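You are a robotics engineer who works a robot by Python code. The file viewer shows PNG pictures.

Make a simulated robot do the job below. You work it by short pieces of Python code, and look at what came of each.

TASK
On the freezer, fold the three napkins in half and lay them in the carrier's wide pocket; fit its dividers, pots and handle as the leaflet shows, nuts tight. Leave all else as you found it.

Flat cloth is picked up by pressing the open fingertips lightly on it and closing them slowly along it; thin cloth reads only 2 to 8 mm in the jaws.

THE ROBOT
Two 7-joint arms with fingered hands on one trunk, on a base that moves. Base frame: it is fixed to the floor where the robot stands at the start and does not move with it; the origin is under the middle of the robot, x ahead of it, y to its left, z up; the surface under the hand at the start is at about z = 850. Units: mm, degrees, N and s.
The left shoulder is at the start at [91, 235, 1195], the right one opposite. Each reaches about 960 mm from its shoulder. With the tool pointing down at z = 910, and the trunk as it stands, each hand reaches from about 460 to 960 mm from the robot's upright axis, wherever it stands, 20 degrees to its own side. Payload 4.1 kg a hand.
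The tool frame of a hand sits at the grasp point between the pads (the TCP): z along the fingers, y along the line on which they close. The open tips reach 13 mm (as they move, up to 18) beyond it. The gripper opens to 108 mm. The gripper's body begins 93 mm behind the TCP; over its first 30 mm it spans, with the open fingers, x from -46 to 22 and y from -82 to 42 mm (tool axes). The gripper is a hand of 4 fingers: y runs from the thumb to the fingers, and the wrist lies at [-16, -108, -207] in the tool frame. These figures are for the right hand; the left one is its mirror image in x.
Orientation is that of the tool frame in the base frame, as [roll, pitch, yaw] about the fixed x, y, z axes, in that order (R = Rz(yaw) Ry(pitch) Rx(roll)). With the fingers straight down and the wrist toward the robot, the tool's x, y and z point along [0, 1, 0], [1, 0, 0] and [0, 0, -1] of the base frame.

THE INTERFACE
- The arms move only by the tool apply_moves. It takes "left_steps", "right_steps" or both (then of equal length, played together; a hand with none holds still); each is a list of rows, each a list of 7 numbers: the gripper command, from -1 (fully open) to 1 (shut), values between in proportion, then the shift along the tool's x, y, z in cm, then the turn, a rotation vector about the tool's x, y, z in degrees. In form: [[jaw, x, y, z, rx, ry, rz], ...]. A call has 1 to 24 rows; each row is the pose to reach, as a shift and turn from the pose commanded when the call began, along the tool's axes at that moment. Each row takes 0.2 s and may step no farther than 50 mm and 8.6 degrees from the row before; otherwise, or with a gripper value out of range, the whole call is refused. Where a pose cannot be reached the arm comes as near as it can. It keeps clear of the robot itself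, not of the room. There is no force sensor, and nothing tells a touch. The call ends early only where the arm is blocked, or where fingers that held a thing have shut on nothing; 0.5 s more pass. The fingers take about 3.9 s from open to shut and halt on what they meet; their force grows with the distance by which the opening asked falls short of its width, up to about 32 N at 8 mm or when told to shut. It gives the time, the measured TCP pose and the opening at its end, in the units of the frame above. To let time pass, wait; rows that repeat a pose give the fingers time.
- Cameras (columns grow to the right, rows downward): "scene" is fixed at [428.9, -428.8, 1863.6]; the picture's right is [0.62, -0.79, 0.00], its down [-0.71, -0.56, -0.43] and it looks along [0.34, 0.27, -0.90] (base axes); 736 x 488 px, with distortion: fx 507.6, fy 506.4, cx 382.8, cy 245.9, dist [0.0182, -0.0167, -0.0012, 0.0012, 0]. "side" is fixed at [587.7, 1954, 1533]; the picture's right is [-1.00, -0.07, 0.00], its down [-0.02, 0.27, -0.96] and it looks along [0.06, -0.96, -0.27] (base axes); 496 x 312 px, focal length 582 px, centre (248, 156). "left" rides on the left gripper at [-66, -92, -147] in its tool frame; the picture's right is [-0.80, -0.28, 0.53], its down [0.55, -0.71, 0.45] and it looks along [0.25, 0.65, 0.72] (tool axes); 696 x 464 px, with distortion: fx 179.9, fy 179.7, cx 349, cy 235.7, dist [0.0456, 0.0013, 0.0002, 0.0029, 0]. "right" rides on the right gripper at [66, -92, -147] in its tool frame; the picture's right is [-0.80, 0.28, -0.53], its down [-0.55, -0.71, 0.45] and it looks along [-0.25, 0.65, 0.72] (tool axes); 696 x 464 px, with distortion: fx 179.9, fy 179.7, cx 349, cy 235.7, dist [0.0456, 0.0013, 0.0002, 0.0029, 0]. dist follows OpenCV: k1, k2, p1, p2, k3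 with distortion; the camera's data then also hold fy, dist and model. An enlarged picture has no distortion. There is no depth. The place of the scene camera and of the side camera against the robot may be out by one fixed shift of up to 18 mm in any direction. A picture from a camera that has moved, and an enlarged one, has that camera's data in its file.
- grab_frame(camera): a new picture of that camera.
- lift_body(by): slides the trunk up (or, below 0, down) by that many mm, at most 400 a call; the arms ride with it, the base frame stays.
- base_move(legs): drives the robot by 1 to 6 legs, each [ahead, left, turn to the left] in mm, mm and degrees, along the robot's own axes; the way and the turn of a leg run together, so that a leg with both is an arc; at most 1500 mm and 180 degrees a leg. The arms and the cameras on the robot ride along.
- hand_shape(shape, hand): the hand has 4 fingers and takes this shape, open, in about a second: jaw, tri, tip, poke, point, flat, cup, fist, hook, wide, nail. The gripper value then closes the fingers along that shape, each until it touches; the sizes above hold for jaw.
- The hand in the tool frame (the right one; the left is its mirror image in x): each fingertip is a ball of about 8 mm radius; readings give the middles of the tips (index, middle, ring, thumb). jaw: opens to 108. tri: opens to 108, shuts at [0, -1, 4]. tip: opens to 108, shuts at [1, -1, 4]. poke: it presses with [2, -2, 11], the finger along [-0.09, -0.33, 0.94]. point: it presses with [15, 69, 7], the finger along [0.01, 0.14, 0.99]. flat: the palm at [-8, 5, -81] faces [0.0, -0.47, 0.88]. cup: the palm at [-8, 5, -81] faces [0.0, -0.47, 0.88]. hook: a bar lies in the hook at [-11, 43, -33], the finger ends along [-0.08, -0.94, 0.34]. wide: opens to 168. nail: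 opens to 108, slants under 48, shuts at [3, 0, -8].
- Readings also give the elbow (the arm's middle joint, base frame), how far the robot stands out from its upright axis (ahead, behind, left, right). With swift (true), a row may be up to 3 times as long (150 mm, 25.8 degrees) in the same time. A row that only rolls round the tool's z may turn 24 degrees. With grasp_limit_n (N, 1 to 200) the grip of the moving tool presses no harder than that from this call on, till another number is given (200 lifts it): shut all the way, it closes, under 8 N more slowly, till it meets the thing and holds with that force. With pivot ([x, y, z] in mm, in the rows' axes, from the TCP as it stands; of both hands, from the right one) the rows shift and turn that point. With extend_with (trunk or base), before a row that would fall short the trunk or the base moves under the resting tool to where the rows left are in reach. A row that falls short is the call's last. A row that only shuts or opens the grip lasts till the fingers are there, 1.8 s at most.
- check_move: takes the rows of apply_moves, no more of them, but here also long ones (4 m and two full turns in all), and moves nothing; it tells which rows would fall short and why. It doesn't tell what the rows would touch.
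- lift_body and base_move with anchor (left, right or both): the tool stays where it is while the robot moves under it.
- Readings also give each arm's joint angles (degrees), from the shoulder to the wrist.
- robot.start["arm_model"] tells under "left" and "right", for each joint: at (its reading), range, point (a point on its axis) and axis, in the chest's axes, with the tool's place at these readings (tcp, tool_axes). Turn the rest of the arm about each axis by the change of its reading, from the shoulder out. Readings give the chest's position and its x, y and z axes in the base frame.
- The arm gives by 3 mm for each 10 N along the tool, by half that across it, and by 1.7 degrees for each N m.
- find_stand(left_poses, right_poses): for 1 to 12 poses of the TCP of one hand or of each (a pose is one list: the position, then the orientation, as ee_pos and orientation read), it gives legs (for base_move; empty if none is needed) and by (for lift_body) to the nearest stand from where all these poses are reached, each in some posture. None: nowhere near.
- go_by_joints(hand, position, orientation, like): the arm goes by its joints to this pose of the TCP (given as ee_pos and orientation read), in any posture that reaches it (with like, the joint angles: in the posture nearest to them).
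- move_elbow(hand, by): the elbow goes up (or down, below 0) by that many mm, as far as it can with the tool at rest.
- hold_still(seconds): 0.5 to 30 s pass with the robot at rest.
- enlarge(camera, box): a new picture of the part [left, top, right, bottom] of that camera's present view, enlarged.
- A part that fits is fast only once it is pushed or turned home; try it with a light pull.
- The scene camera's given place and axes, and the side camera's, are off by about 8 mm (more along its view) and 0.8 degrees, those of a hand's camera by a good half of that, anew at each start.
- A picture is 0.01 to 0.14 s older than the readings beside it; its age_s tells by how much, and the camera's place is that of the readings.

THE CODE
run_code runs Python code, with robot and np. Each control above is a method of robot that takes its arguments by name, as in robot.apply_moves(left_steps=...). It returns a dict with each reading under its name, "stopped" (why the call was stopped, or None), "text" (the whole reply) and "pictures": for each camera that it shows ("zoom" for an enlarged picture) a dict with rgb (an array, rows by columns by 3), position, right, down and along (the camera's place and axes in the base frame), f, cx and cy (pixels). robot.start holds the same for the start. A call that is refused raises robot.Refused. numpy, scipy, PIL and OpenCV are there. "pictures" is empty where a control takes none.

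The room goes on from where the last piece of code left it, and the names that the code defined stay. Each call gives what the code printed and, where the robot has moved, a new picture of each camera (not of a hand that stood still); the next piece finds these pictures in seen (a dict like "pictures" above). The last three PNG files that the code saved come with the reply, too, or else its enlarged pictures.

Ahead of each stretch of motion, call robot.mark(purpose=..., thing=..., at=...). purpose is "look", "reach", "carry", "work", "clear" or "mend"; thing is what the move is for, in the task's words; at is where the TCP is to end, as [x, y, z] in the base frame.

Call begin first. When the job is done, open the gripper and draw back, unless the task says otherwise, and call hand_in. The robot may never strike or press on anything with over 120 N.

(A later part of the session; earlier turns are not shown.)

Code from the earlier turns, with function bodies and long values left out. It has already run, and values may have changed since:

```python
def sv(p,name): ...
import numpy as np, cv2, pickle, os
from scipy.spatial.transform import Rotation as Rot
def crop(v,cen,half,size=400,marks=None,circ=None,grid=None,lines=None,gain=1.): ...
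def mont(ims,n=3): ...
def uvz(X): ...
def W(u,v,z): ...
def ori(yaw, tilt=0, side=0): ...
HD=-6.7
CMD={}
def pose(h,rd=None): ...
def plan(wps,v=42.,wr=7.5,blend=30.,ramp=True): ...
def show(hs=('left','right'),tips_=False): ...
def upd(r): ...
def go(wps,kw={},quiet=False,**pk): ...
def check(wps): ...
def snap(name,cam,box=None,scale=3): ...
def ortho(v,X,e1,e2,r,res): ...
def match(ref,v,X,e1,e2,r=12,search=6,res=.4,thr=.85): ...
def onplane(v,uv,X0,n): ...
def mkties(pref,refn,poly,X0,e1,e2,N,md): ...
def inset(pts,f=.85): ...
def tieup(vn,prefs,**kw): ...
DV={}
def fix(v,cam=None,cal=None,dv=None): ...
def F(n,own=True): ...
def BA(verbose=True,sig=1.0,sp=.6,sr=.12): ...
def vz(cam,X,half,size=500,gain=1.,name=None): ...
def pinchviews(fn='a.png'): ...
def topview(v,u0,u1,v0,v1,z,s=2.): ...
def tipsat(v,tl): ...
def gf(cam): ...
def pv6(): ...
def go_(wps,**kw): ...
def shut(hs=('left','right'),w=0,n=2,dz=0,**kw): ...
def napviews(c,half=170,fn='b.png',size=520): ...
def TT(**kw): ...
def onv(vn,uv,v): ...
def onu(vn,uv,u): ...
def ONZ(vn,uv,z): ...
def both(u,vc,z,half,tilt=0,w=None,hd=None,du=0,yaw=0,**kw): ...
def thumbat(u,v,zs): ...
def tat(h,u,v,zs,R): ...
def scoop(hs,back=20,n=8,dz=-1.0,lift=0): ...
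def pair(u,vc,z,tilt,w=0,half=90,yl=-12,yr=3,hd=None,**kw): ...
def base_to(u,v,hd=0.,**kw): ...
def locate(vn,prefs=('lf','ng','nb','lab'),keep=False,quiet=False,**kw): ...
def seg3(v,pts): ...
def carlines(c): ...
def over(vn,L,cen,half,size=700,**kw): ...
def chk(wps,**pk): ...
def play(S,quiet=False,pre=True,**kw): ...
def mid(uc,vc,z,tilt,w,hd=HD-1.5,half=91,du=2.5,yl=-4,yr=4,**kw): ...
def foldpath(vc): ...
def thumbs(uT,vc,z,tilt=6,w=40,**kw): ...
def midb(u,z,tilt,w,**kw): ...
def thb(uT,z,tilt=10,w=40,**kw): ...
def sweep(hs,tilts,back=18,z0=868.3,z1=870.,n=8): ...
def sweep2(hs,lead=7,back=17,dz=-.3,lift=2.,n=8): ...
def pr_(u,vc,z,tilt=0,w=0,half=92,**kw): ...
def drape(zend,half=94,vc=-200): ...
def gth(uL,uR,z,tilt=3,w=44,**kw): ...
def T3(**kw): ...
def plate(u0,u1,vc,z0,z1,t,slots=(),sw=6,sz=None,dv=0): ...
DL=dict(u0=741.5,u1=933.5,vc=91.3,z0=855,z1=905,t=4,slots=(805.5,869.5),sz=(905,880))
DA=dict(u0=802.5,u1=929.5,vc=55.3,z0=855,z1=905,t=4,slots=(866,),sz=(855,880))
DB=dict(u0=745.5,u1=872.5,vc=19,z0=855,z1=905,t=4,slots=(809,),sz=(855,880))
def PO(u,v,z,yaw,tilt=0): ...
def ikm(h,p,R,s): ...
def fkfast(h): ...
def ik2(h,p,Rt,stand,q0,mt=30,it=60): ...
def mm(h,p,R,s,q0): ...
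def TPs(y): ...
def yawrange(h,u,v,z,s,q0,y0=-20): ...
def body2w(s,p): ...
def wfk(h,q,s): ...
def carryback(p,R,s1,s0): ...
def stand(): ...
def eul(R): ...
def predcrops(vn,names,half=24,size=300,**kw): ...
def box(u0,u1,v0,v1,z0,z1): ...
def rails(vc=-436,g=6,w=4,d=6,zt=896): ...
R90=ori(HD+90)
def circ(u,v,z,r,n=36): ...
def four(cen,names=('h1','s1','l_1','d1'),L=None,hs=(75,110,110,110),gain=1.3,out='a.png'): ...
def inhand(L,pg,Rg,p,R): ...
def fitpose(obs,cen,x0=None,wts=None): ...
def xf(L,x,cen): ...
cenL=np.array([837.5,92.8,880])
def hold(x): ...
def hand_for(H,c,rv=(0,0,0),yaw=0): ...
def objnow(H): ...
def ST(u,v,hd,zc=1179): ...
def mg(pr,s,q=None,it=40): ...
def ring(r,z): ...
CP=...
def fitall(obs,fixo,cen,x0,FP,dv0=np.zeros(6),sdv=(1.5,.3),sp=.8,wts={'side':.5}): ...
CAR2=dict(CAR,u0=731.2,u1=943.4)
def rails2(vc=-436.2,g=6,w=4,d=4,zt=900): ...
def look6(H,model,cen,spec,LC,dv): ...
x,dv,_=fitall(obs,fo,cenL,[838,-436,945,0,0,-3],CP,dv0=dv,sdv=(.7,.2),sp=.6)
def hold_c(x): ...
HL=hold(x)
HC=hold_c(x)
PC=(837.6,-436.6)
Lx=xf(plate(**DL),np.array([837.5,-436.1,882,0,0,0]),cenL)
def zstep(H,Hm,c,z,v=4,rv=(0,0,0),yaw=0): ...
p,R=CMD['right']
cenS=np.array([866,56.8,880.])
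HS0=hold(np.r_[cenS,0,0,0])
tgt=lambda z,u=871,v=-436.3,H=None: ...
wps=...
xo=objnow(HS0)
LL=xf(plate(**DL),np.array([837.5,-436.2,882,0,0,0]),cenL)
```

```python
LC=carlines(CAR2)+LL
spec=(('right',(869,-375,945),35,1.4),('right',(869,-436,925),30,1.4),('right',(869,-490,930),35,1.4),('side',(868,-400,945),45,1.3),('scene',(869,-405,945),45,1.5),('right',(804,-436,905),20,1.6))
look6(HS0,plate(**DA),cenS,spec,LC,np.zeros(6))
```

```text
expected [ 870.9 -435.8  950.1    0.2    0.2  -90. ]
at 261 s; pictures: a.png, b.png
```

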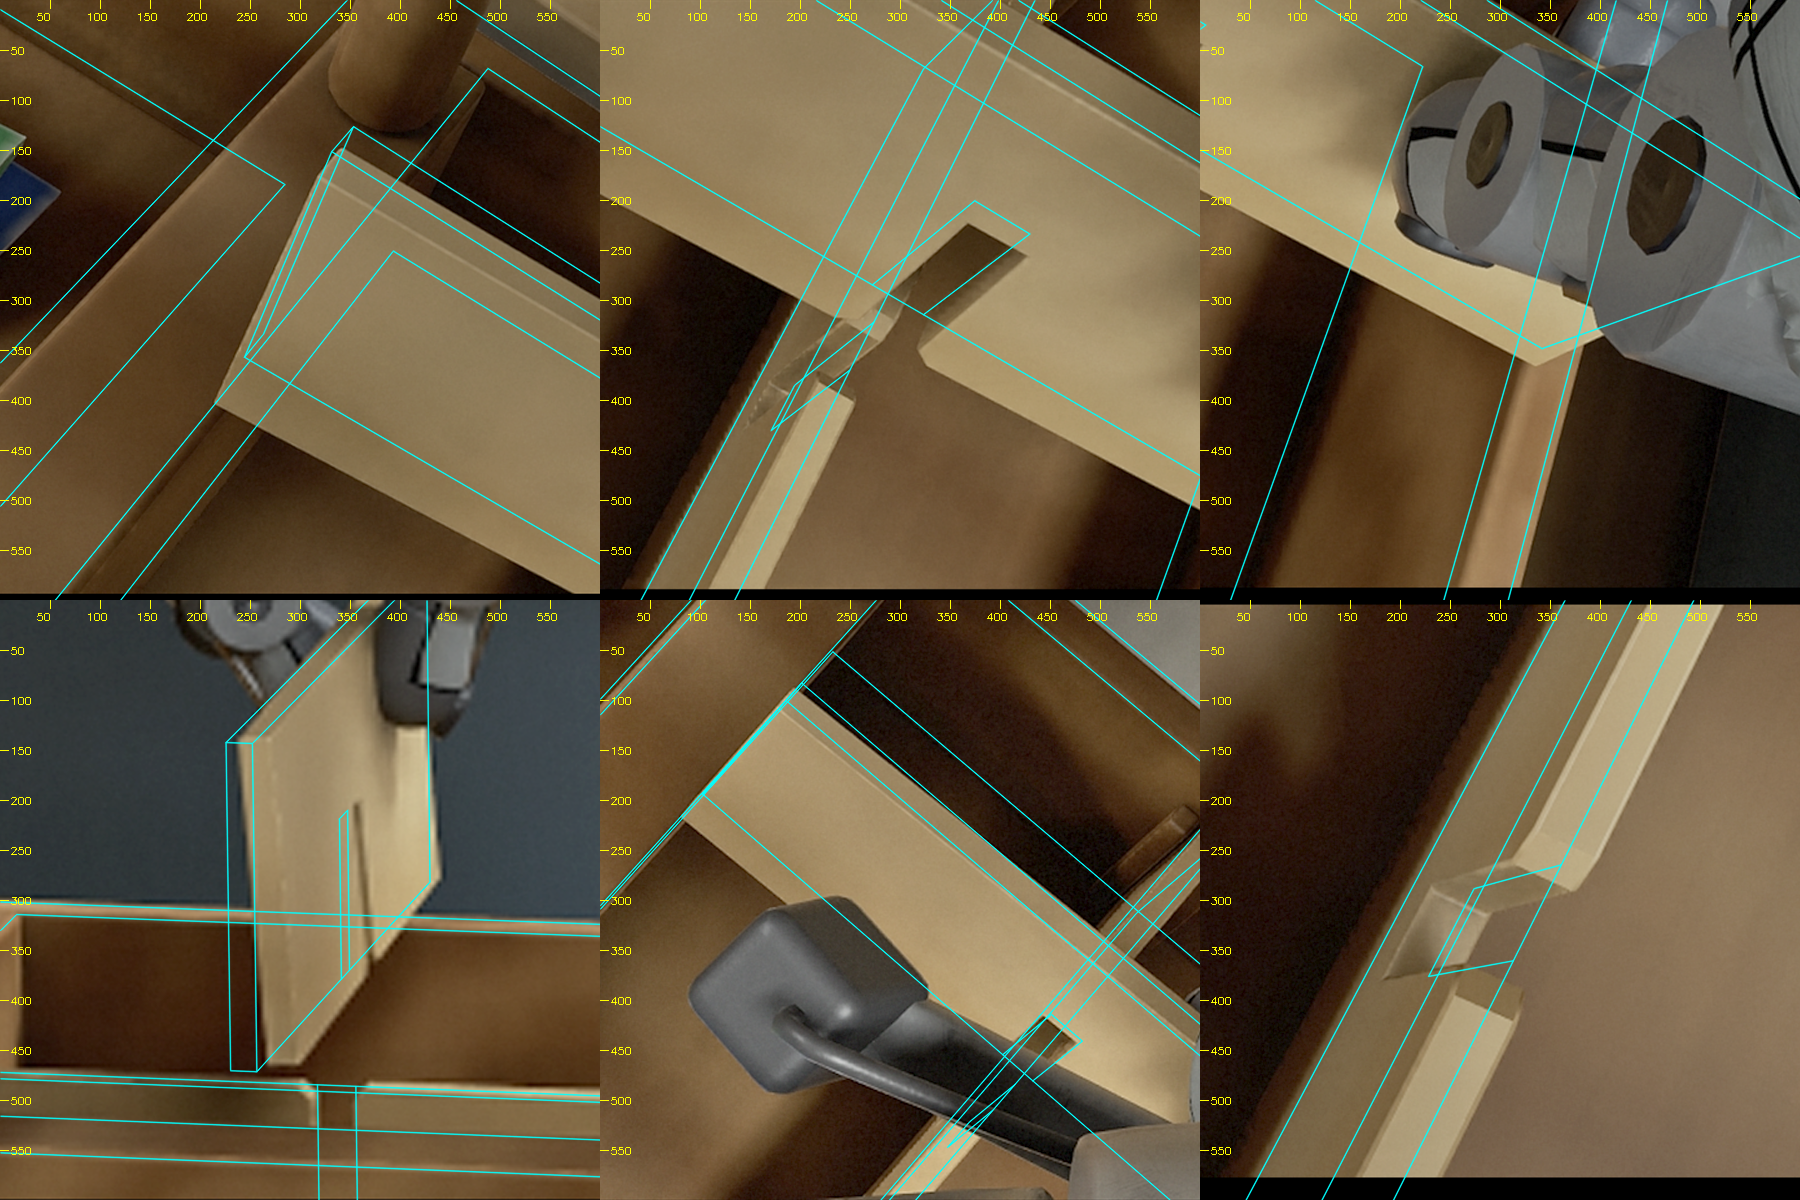

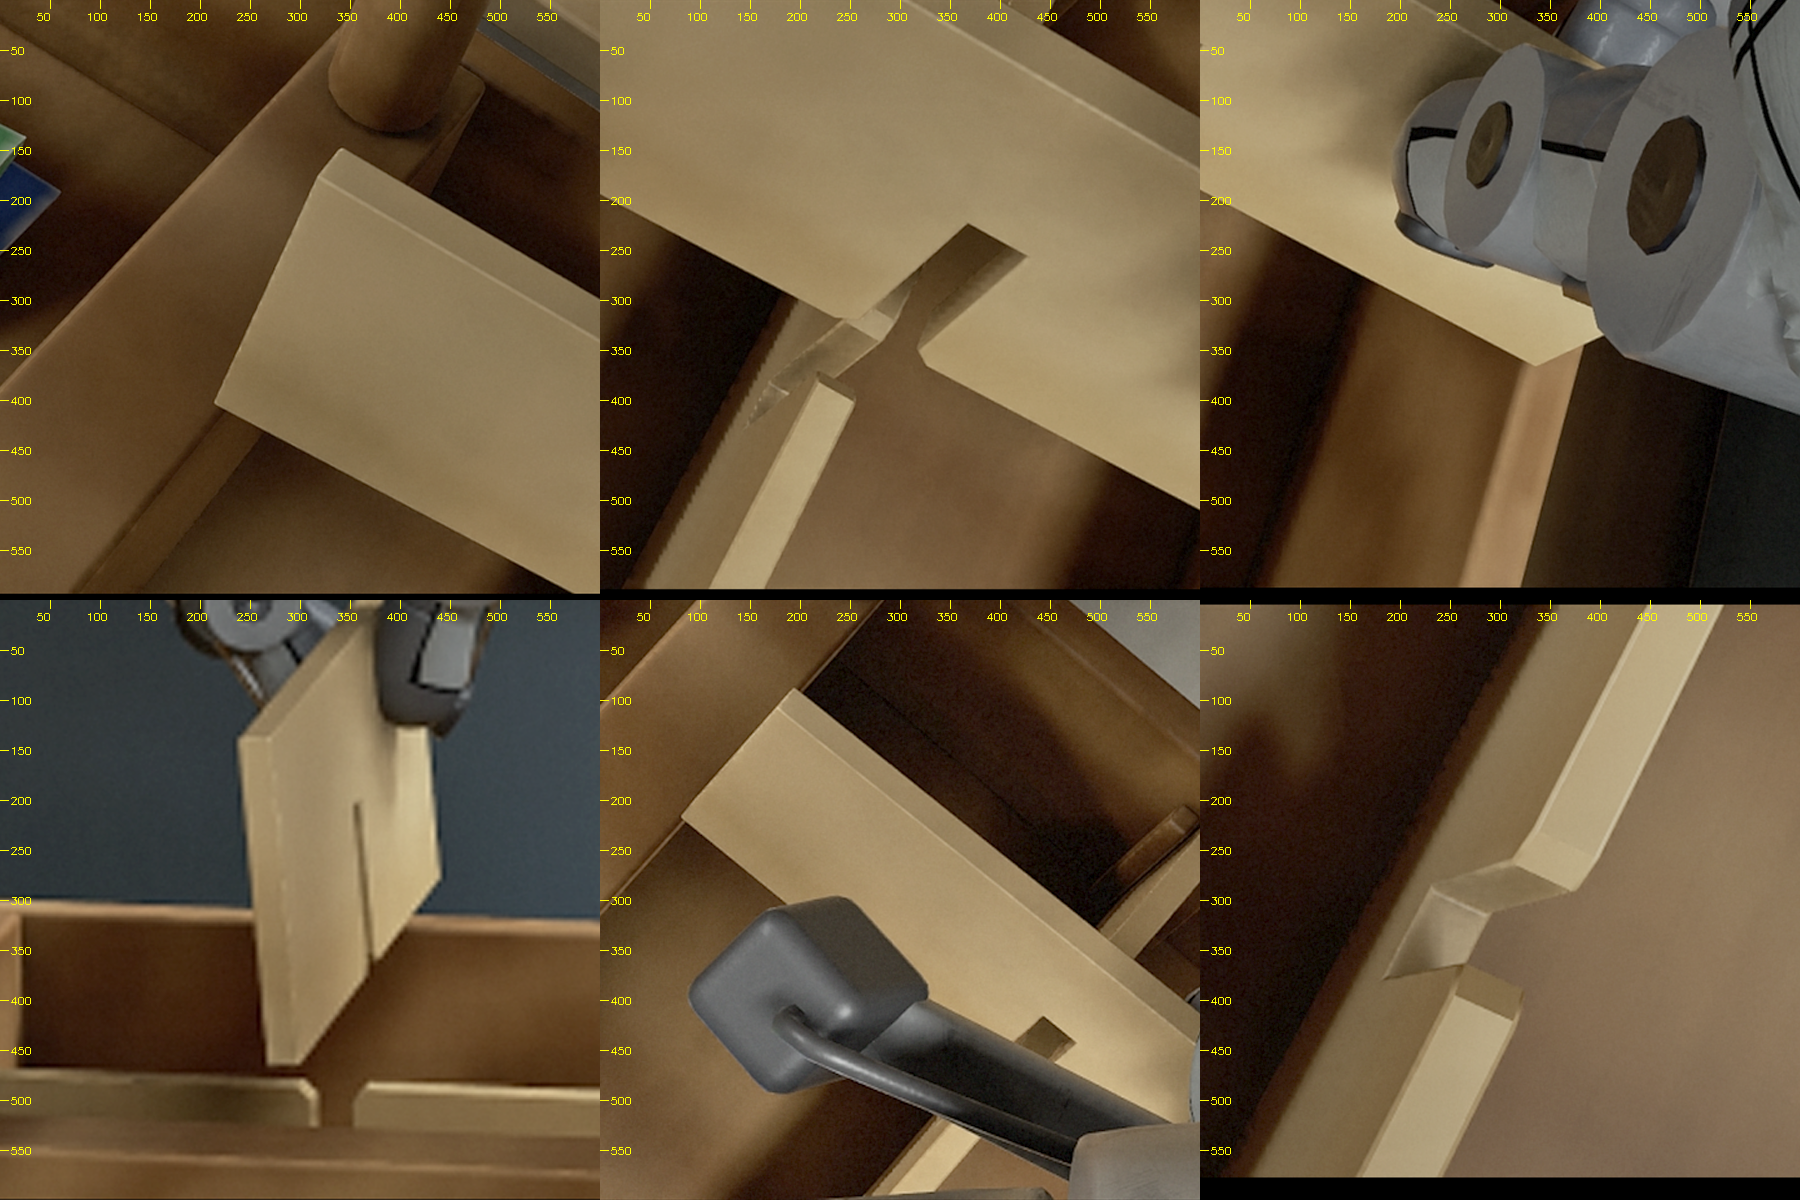

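```python
Ia=(802,58.8,905);Ib=(802,54.8,905);Ic=(802,54.8,855);Id=(802,58.8,855);Sa=(863,54.8,880);Sb=(869,54.8,880);Oc=(930,54.8,855)
CP.update(fm=(936,-371.7,917),n1=(807,-434.4,904.5),n2=(807,-438.6,904.5),n3=(799,-434.4,907),n4=(799,-438.6,907),f3=(866,-434.4,907),f4=(866,-438.6,907))
obs=[('y0',Ia,(341,148)),('y0',Ib,(318,175)),('y0',Ic,(214,403)),('y1',Sa,(368,223)),('y1',Sb,(428,256)),('y2',Oc,(336,367)),
('y3',Ia,(239,137)),('y3',Ib,(271,138)),('y3',Id,(267,466)),('y3',Ic,(298,466)),('y3',Oc,(441,277)),
('y4',Ia,(193,88)),('y4',Ib,(177,108)),('y4',Ic,(81,217)),('y4',Sa,(444,416)),('y4',Sb,(475,442))]
fo=[('y0','fm',(488,86)),('y5','n1',(315,263)),('y5','n2',(377,291)),('y5','n3',(256,393)),('y5','n4',(313,420)),('y1','f3',(219,382)),('y1','f4',(251,402))]
x,dv,_=fitall(obs,fo,cenS,[869,-436,950,0,0,-90],CP,sp=.5)
def resid(x,yaw): return np.degrees((Rot.from_rotvec(np.radians(x[3:]))*Rot.from_euler('z',-yaw,degrees=True)).as_rotvec())
print(resid(x,-90))
for n in ('y0','y1','y2','y5'): DV[n]=dv
LL=xf(plate(**DL),np.array([837.5,-436.5,882,0,0,0]),cenL); LC=carlines(CAR2)+LL
Lx=xf(plate(**DA),x,cenS)
sv(mont([crop(F('y%d'%i),(300,300),300,600,lines=[seg3(F('y%d'%i),l) for l in LC+Lx]) for i in range(6)],3),'a.png')
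```

```text
pose [ 869.1 -435.3  950.9   -3.3    4.   -87.7] dv [0.3 1.  1.2] [ 0.3 -0.3 -0.2]
res [[-0.0, 0.2], [0.3, -0.1], [0.1, -0.0], [0.0, 0.3], [-0.3, 0.1], [0.5, -0.3], [-0.0, 0.0], [-0.4, -0.2], [0.2, -0.0], [-0.1, -0.1], [-0.3, 0.1], [-0.2, -0.0], [0.1, -0.4], [-0.4, -0.3], [-0.1, 0.4], [0.0, 0.3], [0.1, -0.3], [-0.1, 0.0], [-0.2, -0.0], [-0.0, -0.0], [-0.0, -0.0], [-0.2, 0.0], [-0.1, 0.0]]
{'f3': [866.3, -434.7, 907.2], 'f4': [866.1, -438.8, 907.1], 'fm': [935.5, -371.9, 916.6], 'n1': [807.2, -434.5, 904.5], 'n2': [807.2, -439.0, 904.6], 'n3': [799.0, -434.5, 907.0], 'n4': [798.9, -438.6, 907.0]}
[0.5 4.6 2.2]
at 261 s; pictures: a.png
```

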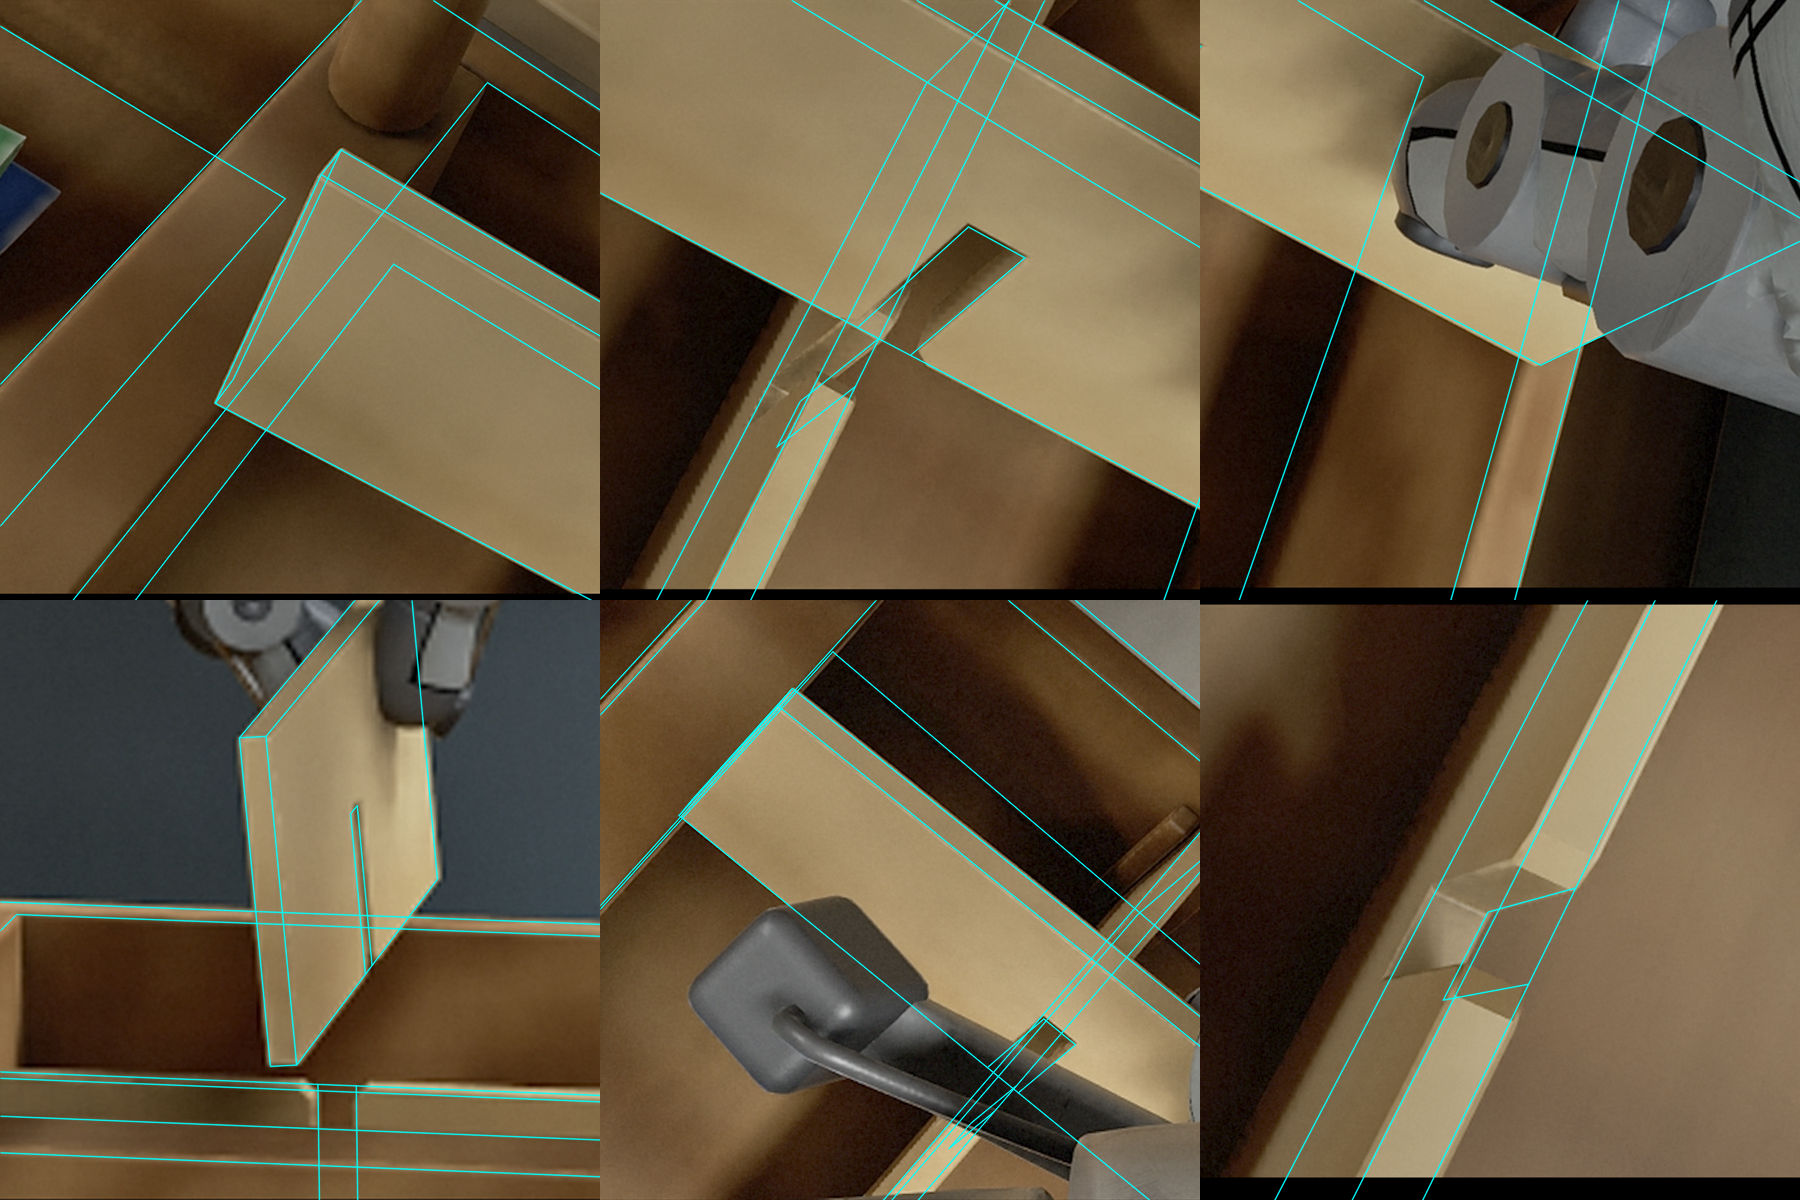

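```python
HS=hold(x); HSc=hold_c(x); SC=(871.1,-436.5)
go([dict(right=(*hand_for(HSc,(*SC,943.5),yaw=-90),0))],wr=1.5,v=5)
spec=(('right',(869,-375,935),35,1.4),('right',(869,-436,920),25,1.4),('right',(869,-490,925),35,1.4),('side',(868,-400,938),45,1.3),('scene',(869,-405,938),45,1.5),('right',(804,-436,905),20,1.6))
look6(HS,plate(**DA),cenS,spec,LC,dv)
```

```text
t 262.6 rows 5
right uvz [ 870.7 -466.4  962.4] err [-0.6  0.8 -0.4] rot [-0.   0.3  0. ] w 0.0 q [44, 107, -70, 104, 58, -32, 64] [[10.7, 6.3, 2.2], [-9.4, 5.9, 4.1], [-26.7, -3.4, -70.8], [0.7, -9.4, 1.9]]
expected [ 870.5 -436.2  943.    -0.4    0.   -90. ]
at 263 s; pictures: scene, right, side, a.png, b.png
```

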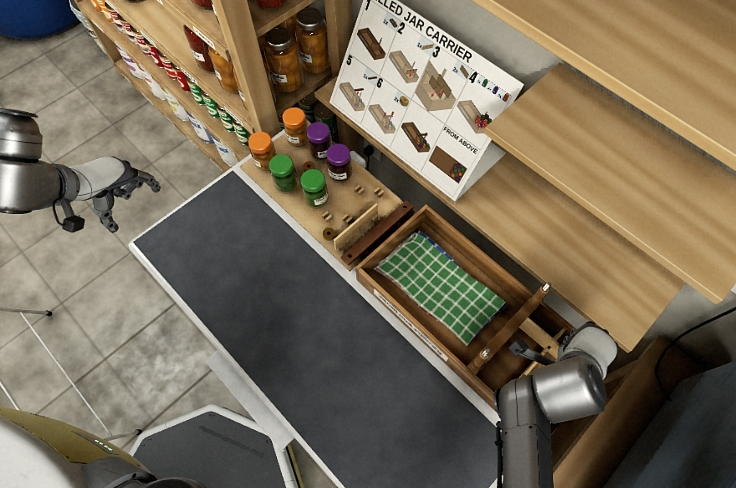

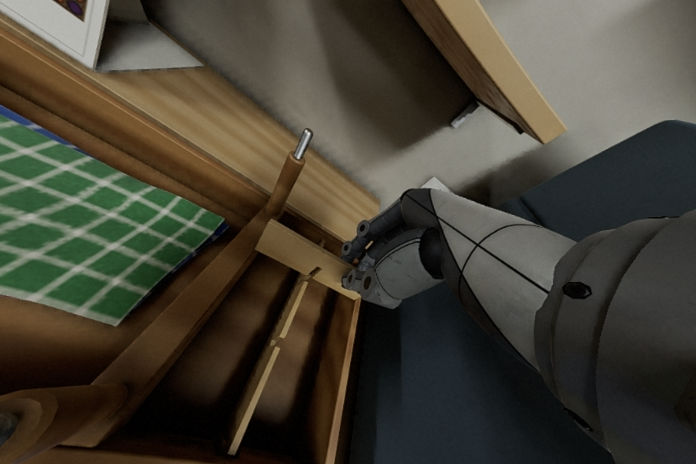

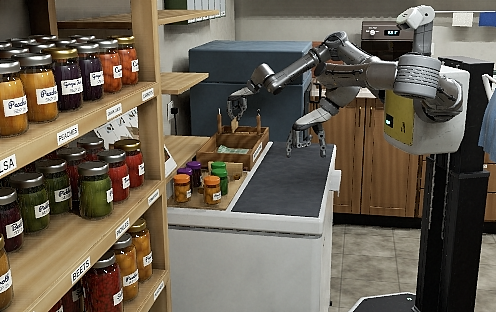

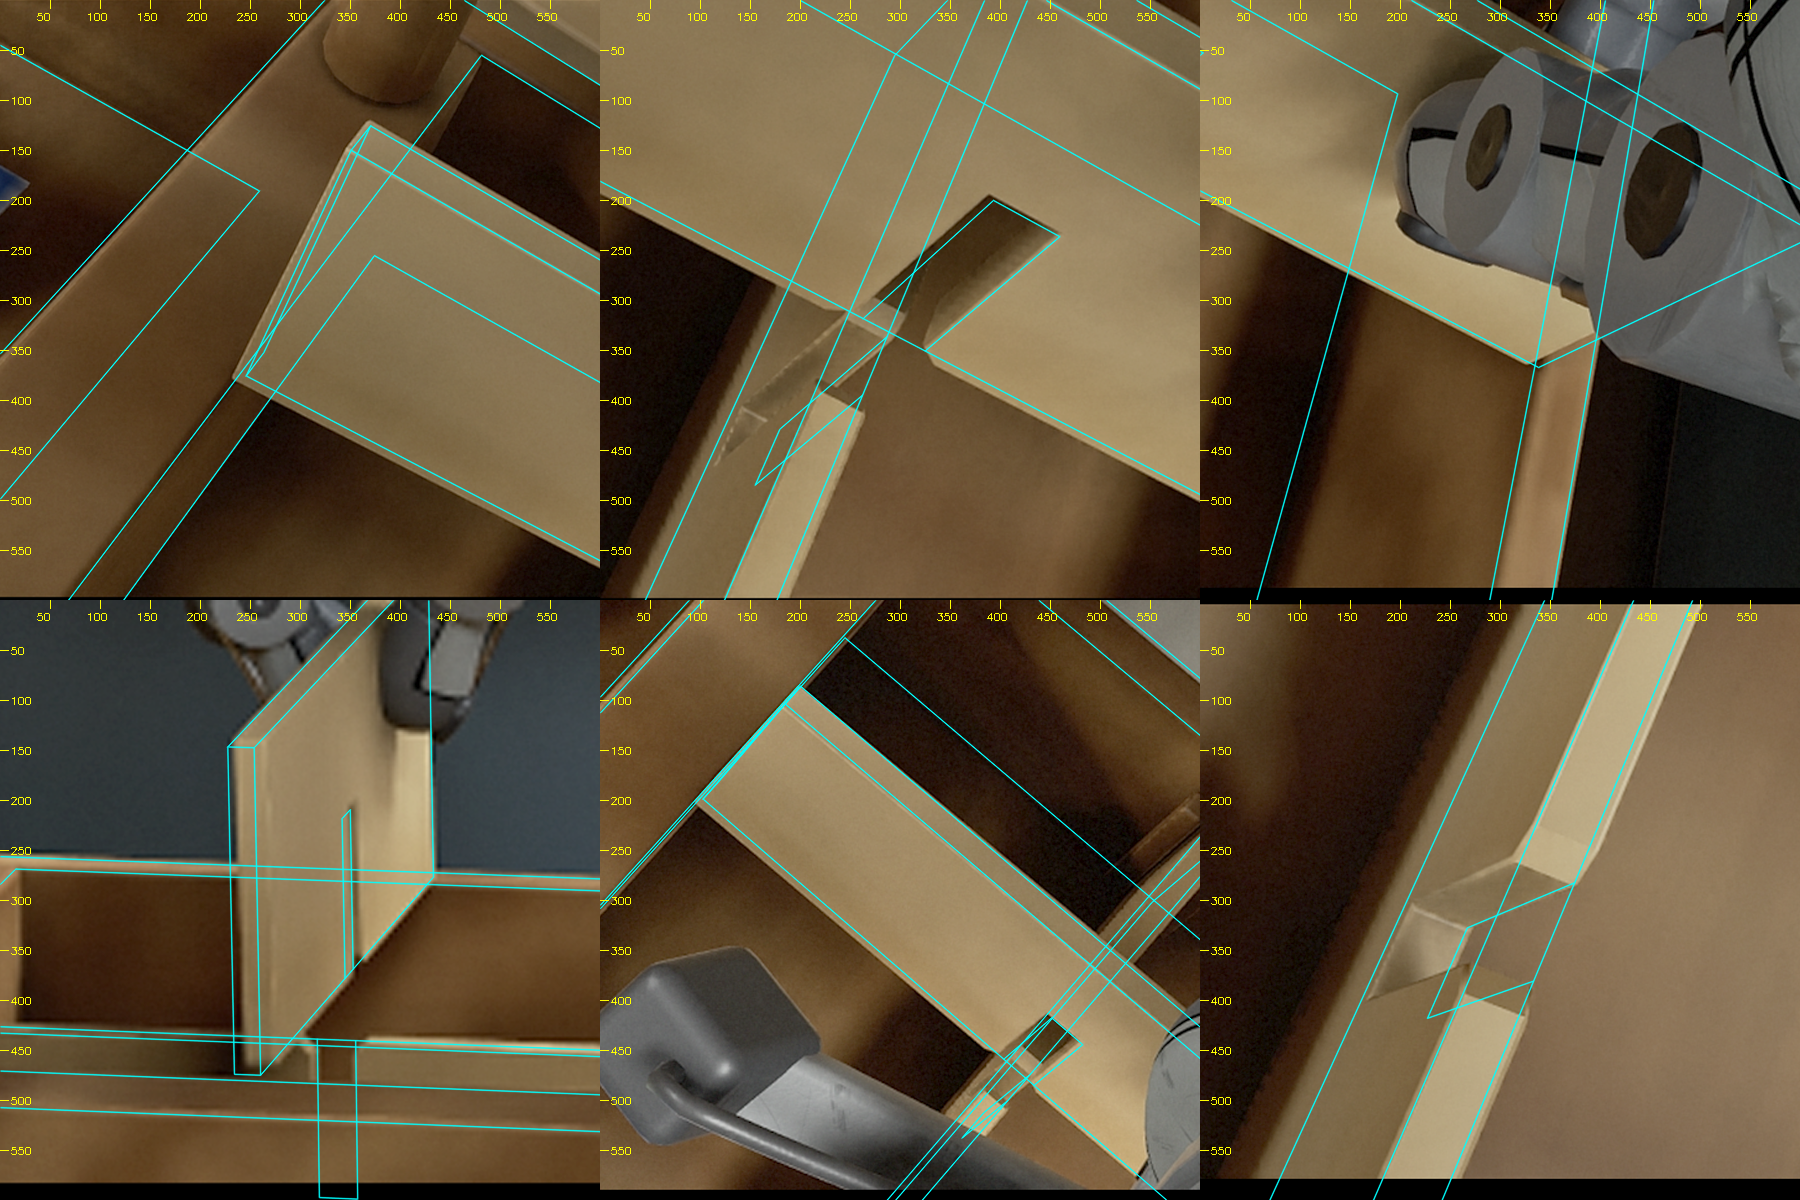

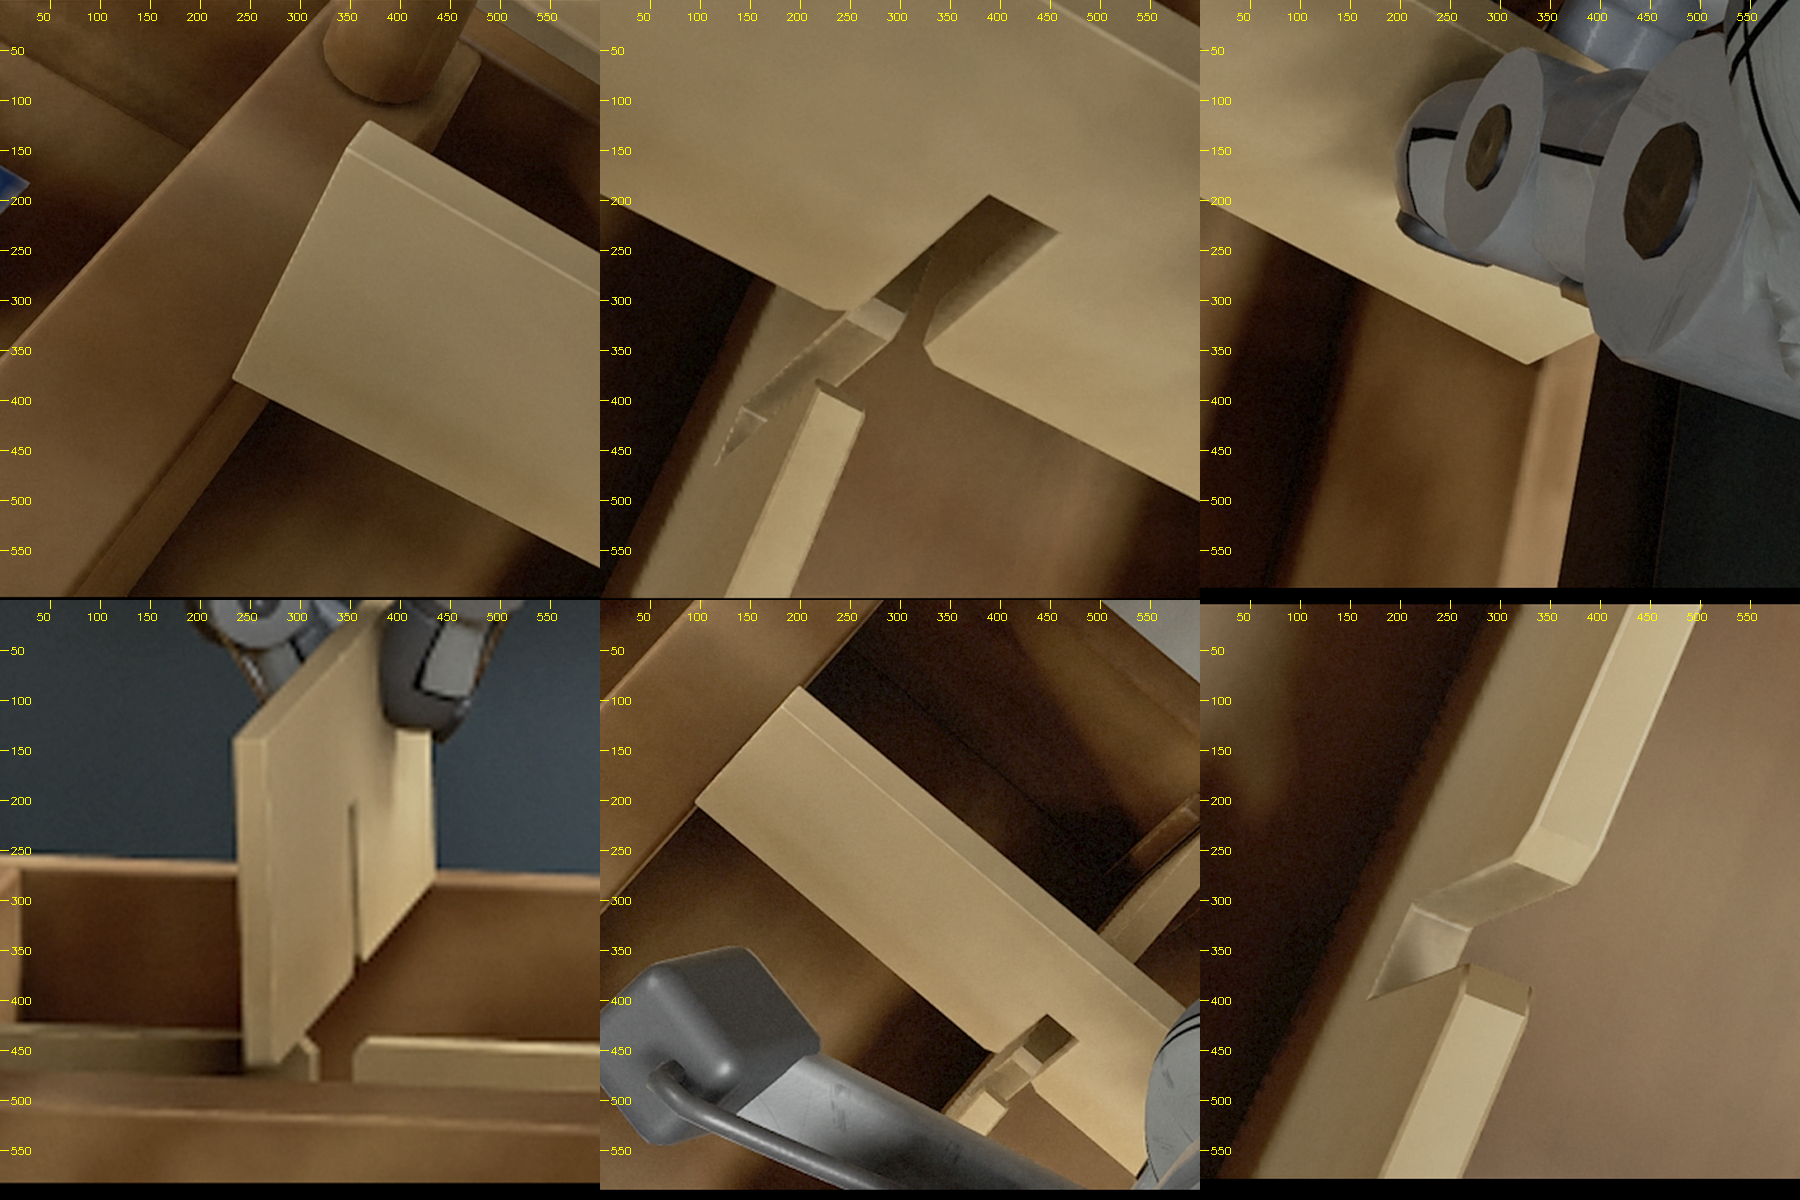

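```python
SC=(872.4,-437.4)
go([dict(right=(*hand_for(HSc,(*SC,941),yaw=-90),0),b=0),dict(right=(*hand_for(HSc,(*SC,924),yaw=-90),0))],wr=1.5,v=4)
spec=(('right',(869,-375,920),35,1.4),('right',(869,-436,910),25,1.4),('right',(869,-490,910),35,1.4))
look6(HS,plate(**DA),cenS,spec,LC,dv)
```

```text
t 264.3 rows 6
right uvz [ 871.6 -464.8  954.9] err [-0.9  3.3 11.6] rot [-0.3 -0.2 -0.2] w 0.8 q [42, 106, -70, 103, 55, -31, 66] [[10.9, 7.0, 3.8], [-10.6, 3.7, 3.2], [-26.7, -3.4, -70.8], [0.7, -9.4, 1.9]]
expected [ 871.7 -434.6  935.4   -0.2   -0.5  -90.2]
at 264 s; pictures: scene, right, side, a.png, b.png
```

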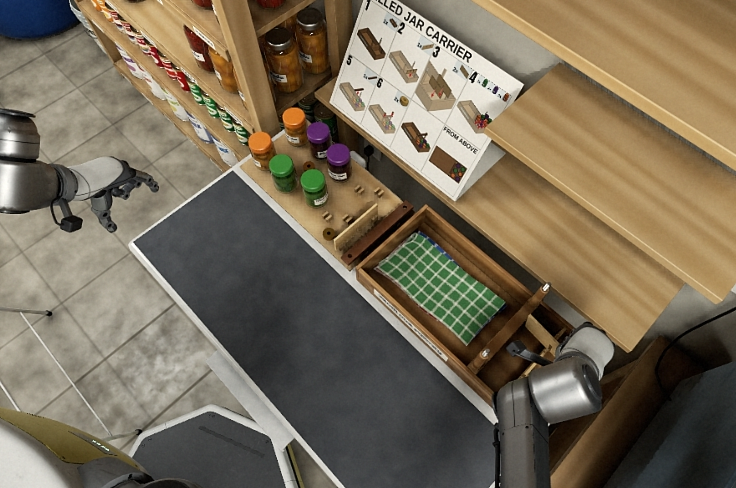

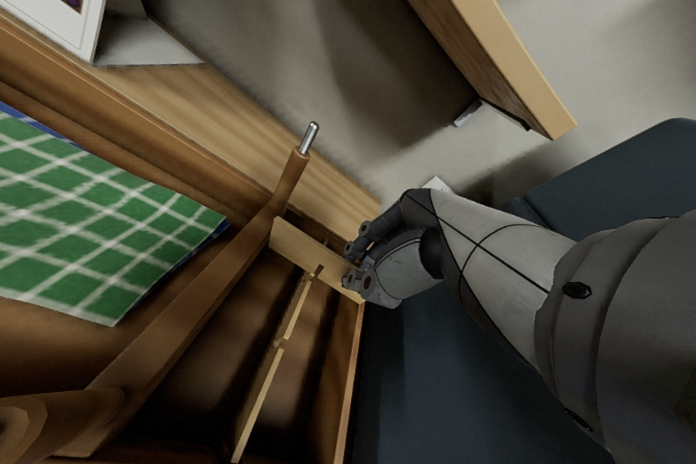

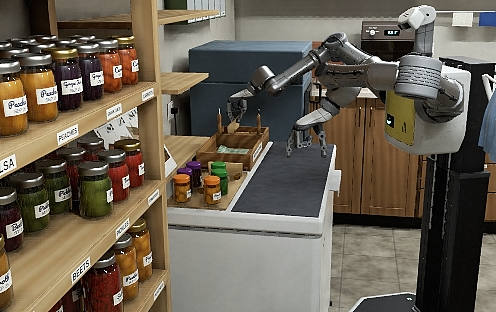

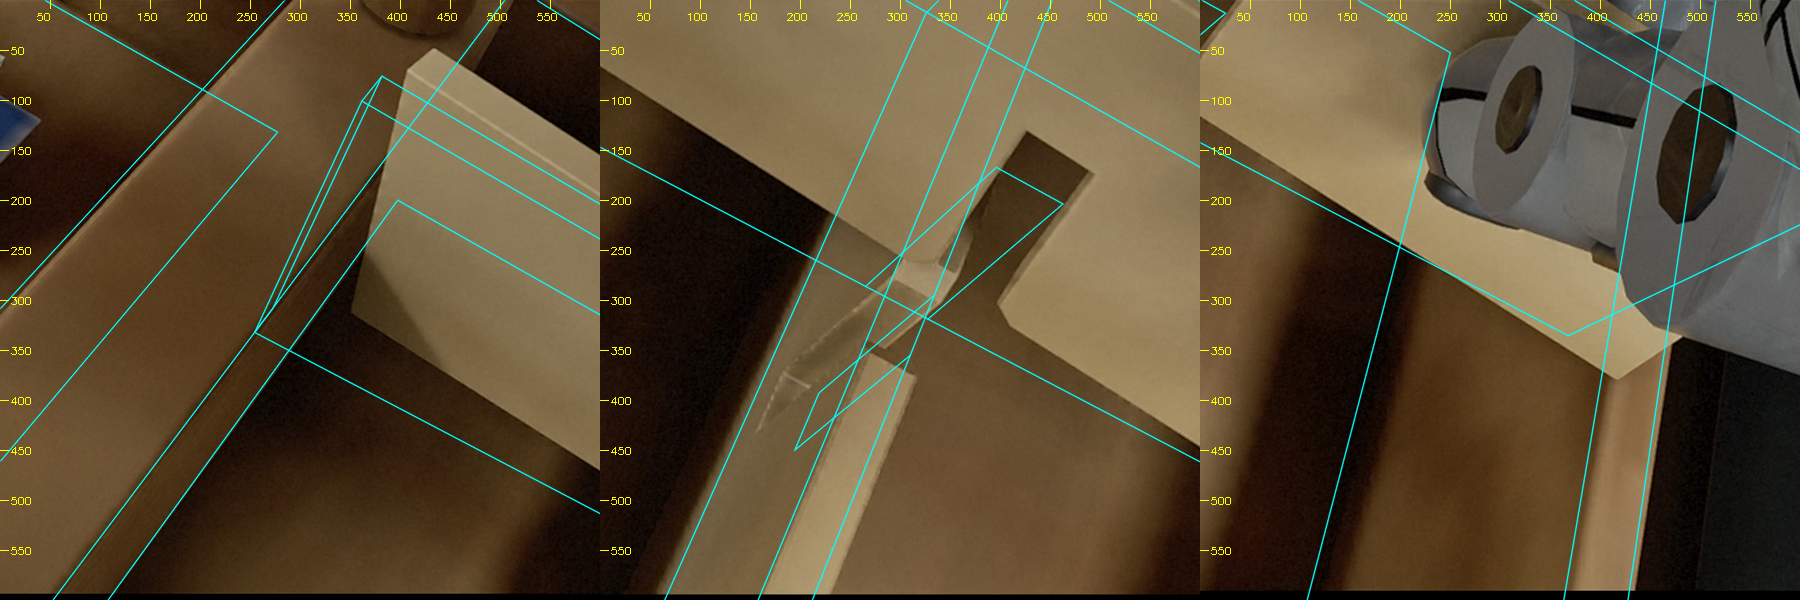

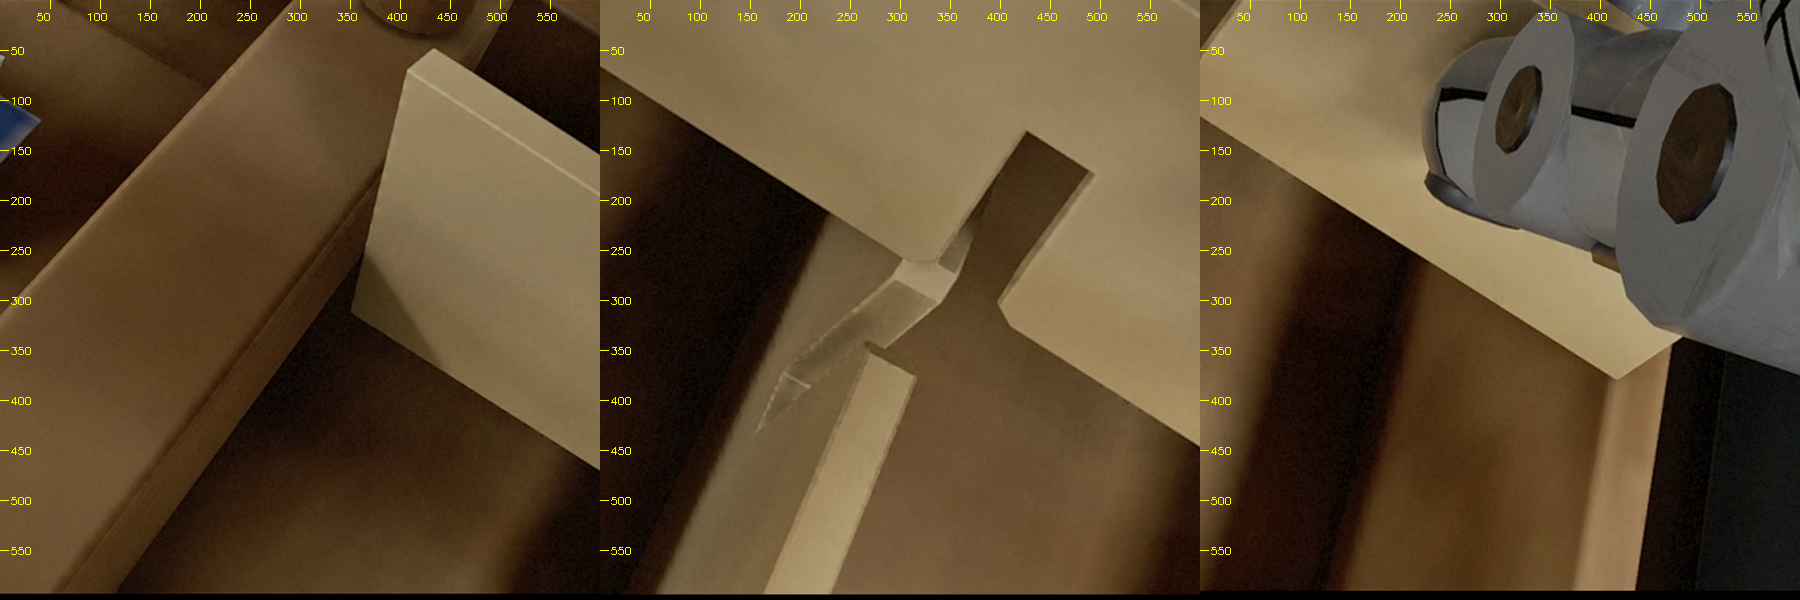

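```python
robot.mark(purpose='mend',thing='short divider',at=W(871,-465,965).tolist())
go([dict(right=(*hand_for(HSc,(871.5,-435.5,944),yaw=-90),0))],v=7)
spec=(('right',(872,-378,930),40,1.4),('right',(869,-436,920),25,1.4),('right',(869,-490,925),35,1.4),('side',(868,-400,930),45,1.3),('scene',(869,-405,930),50,1.5),('right',(804,-436,905),20,1.6))
look6(HS,plate(**DA),cenS,spec,LC,dv)
```

```text
t 265.6 rows 4
right uvz [ 870.9 -466.   963.6] err [-0.7  0.2  0.3] rot [-0.   0.3  0. ] w 1.1 q [43, 106, -69, 104, 58, -32, 64] [[8.3, 6.9, 3.9], [-9.8, 4.8, 3.4], [-26.7, -3.4, -70.8], [0.6, -8.4, 1.4]]
expected [ 870.8 -435.8  944.2   -0.4    0.   -90. ]
at 266 s; pictures: scene, right, side, a.png, b.png
```

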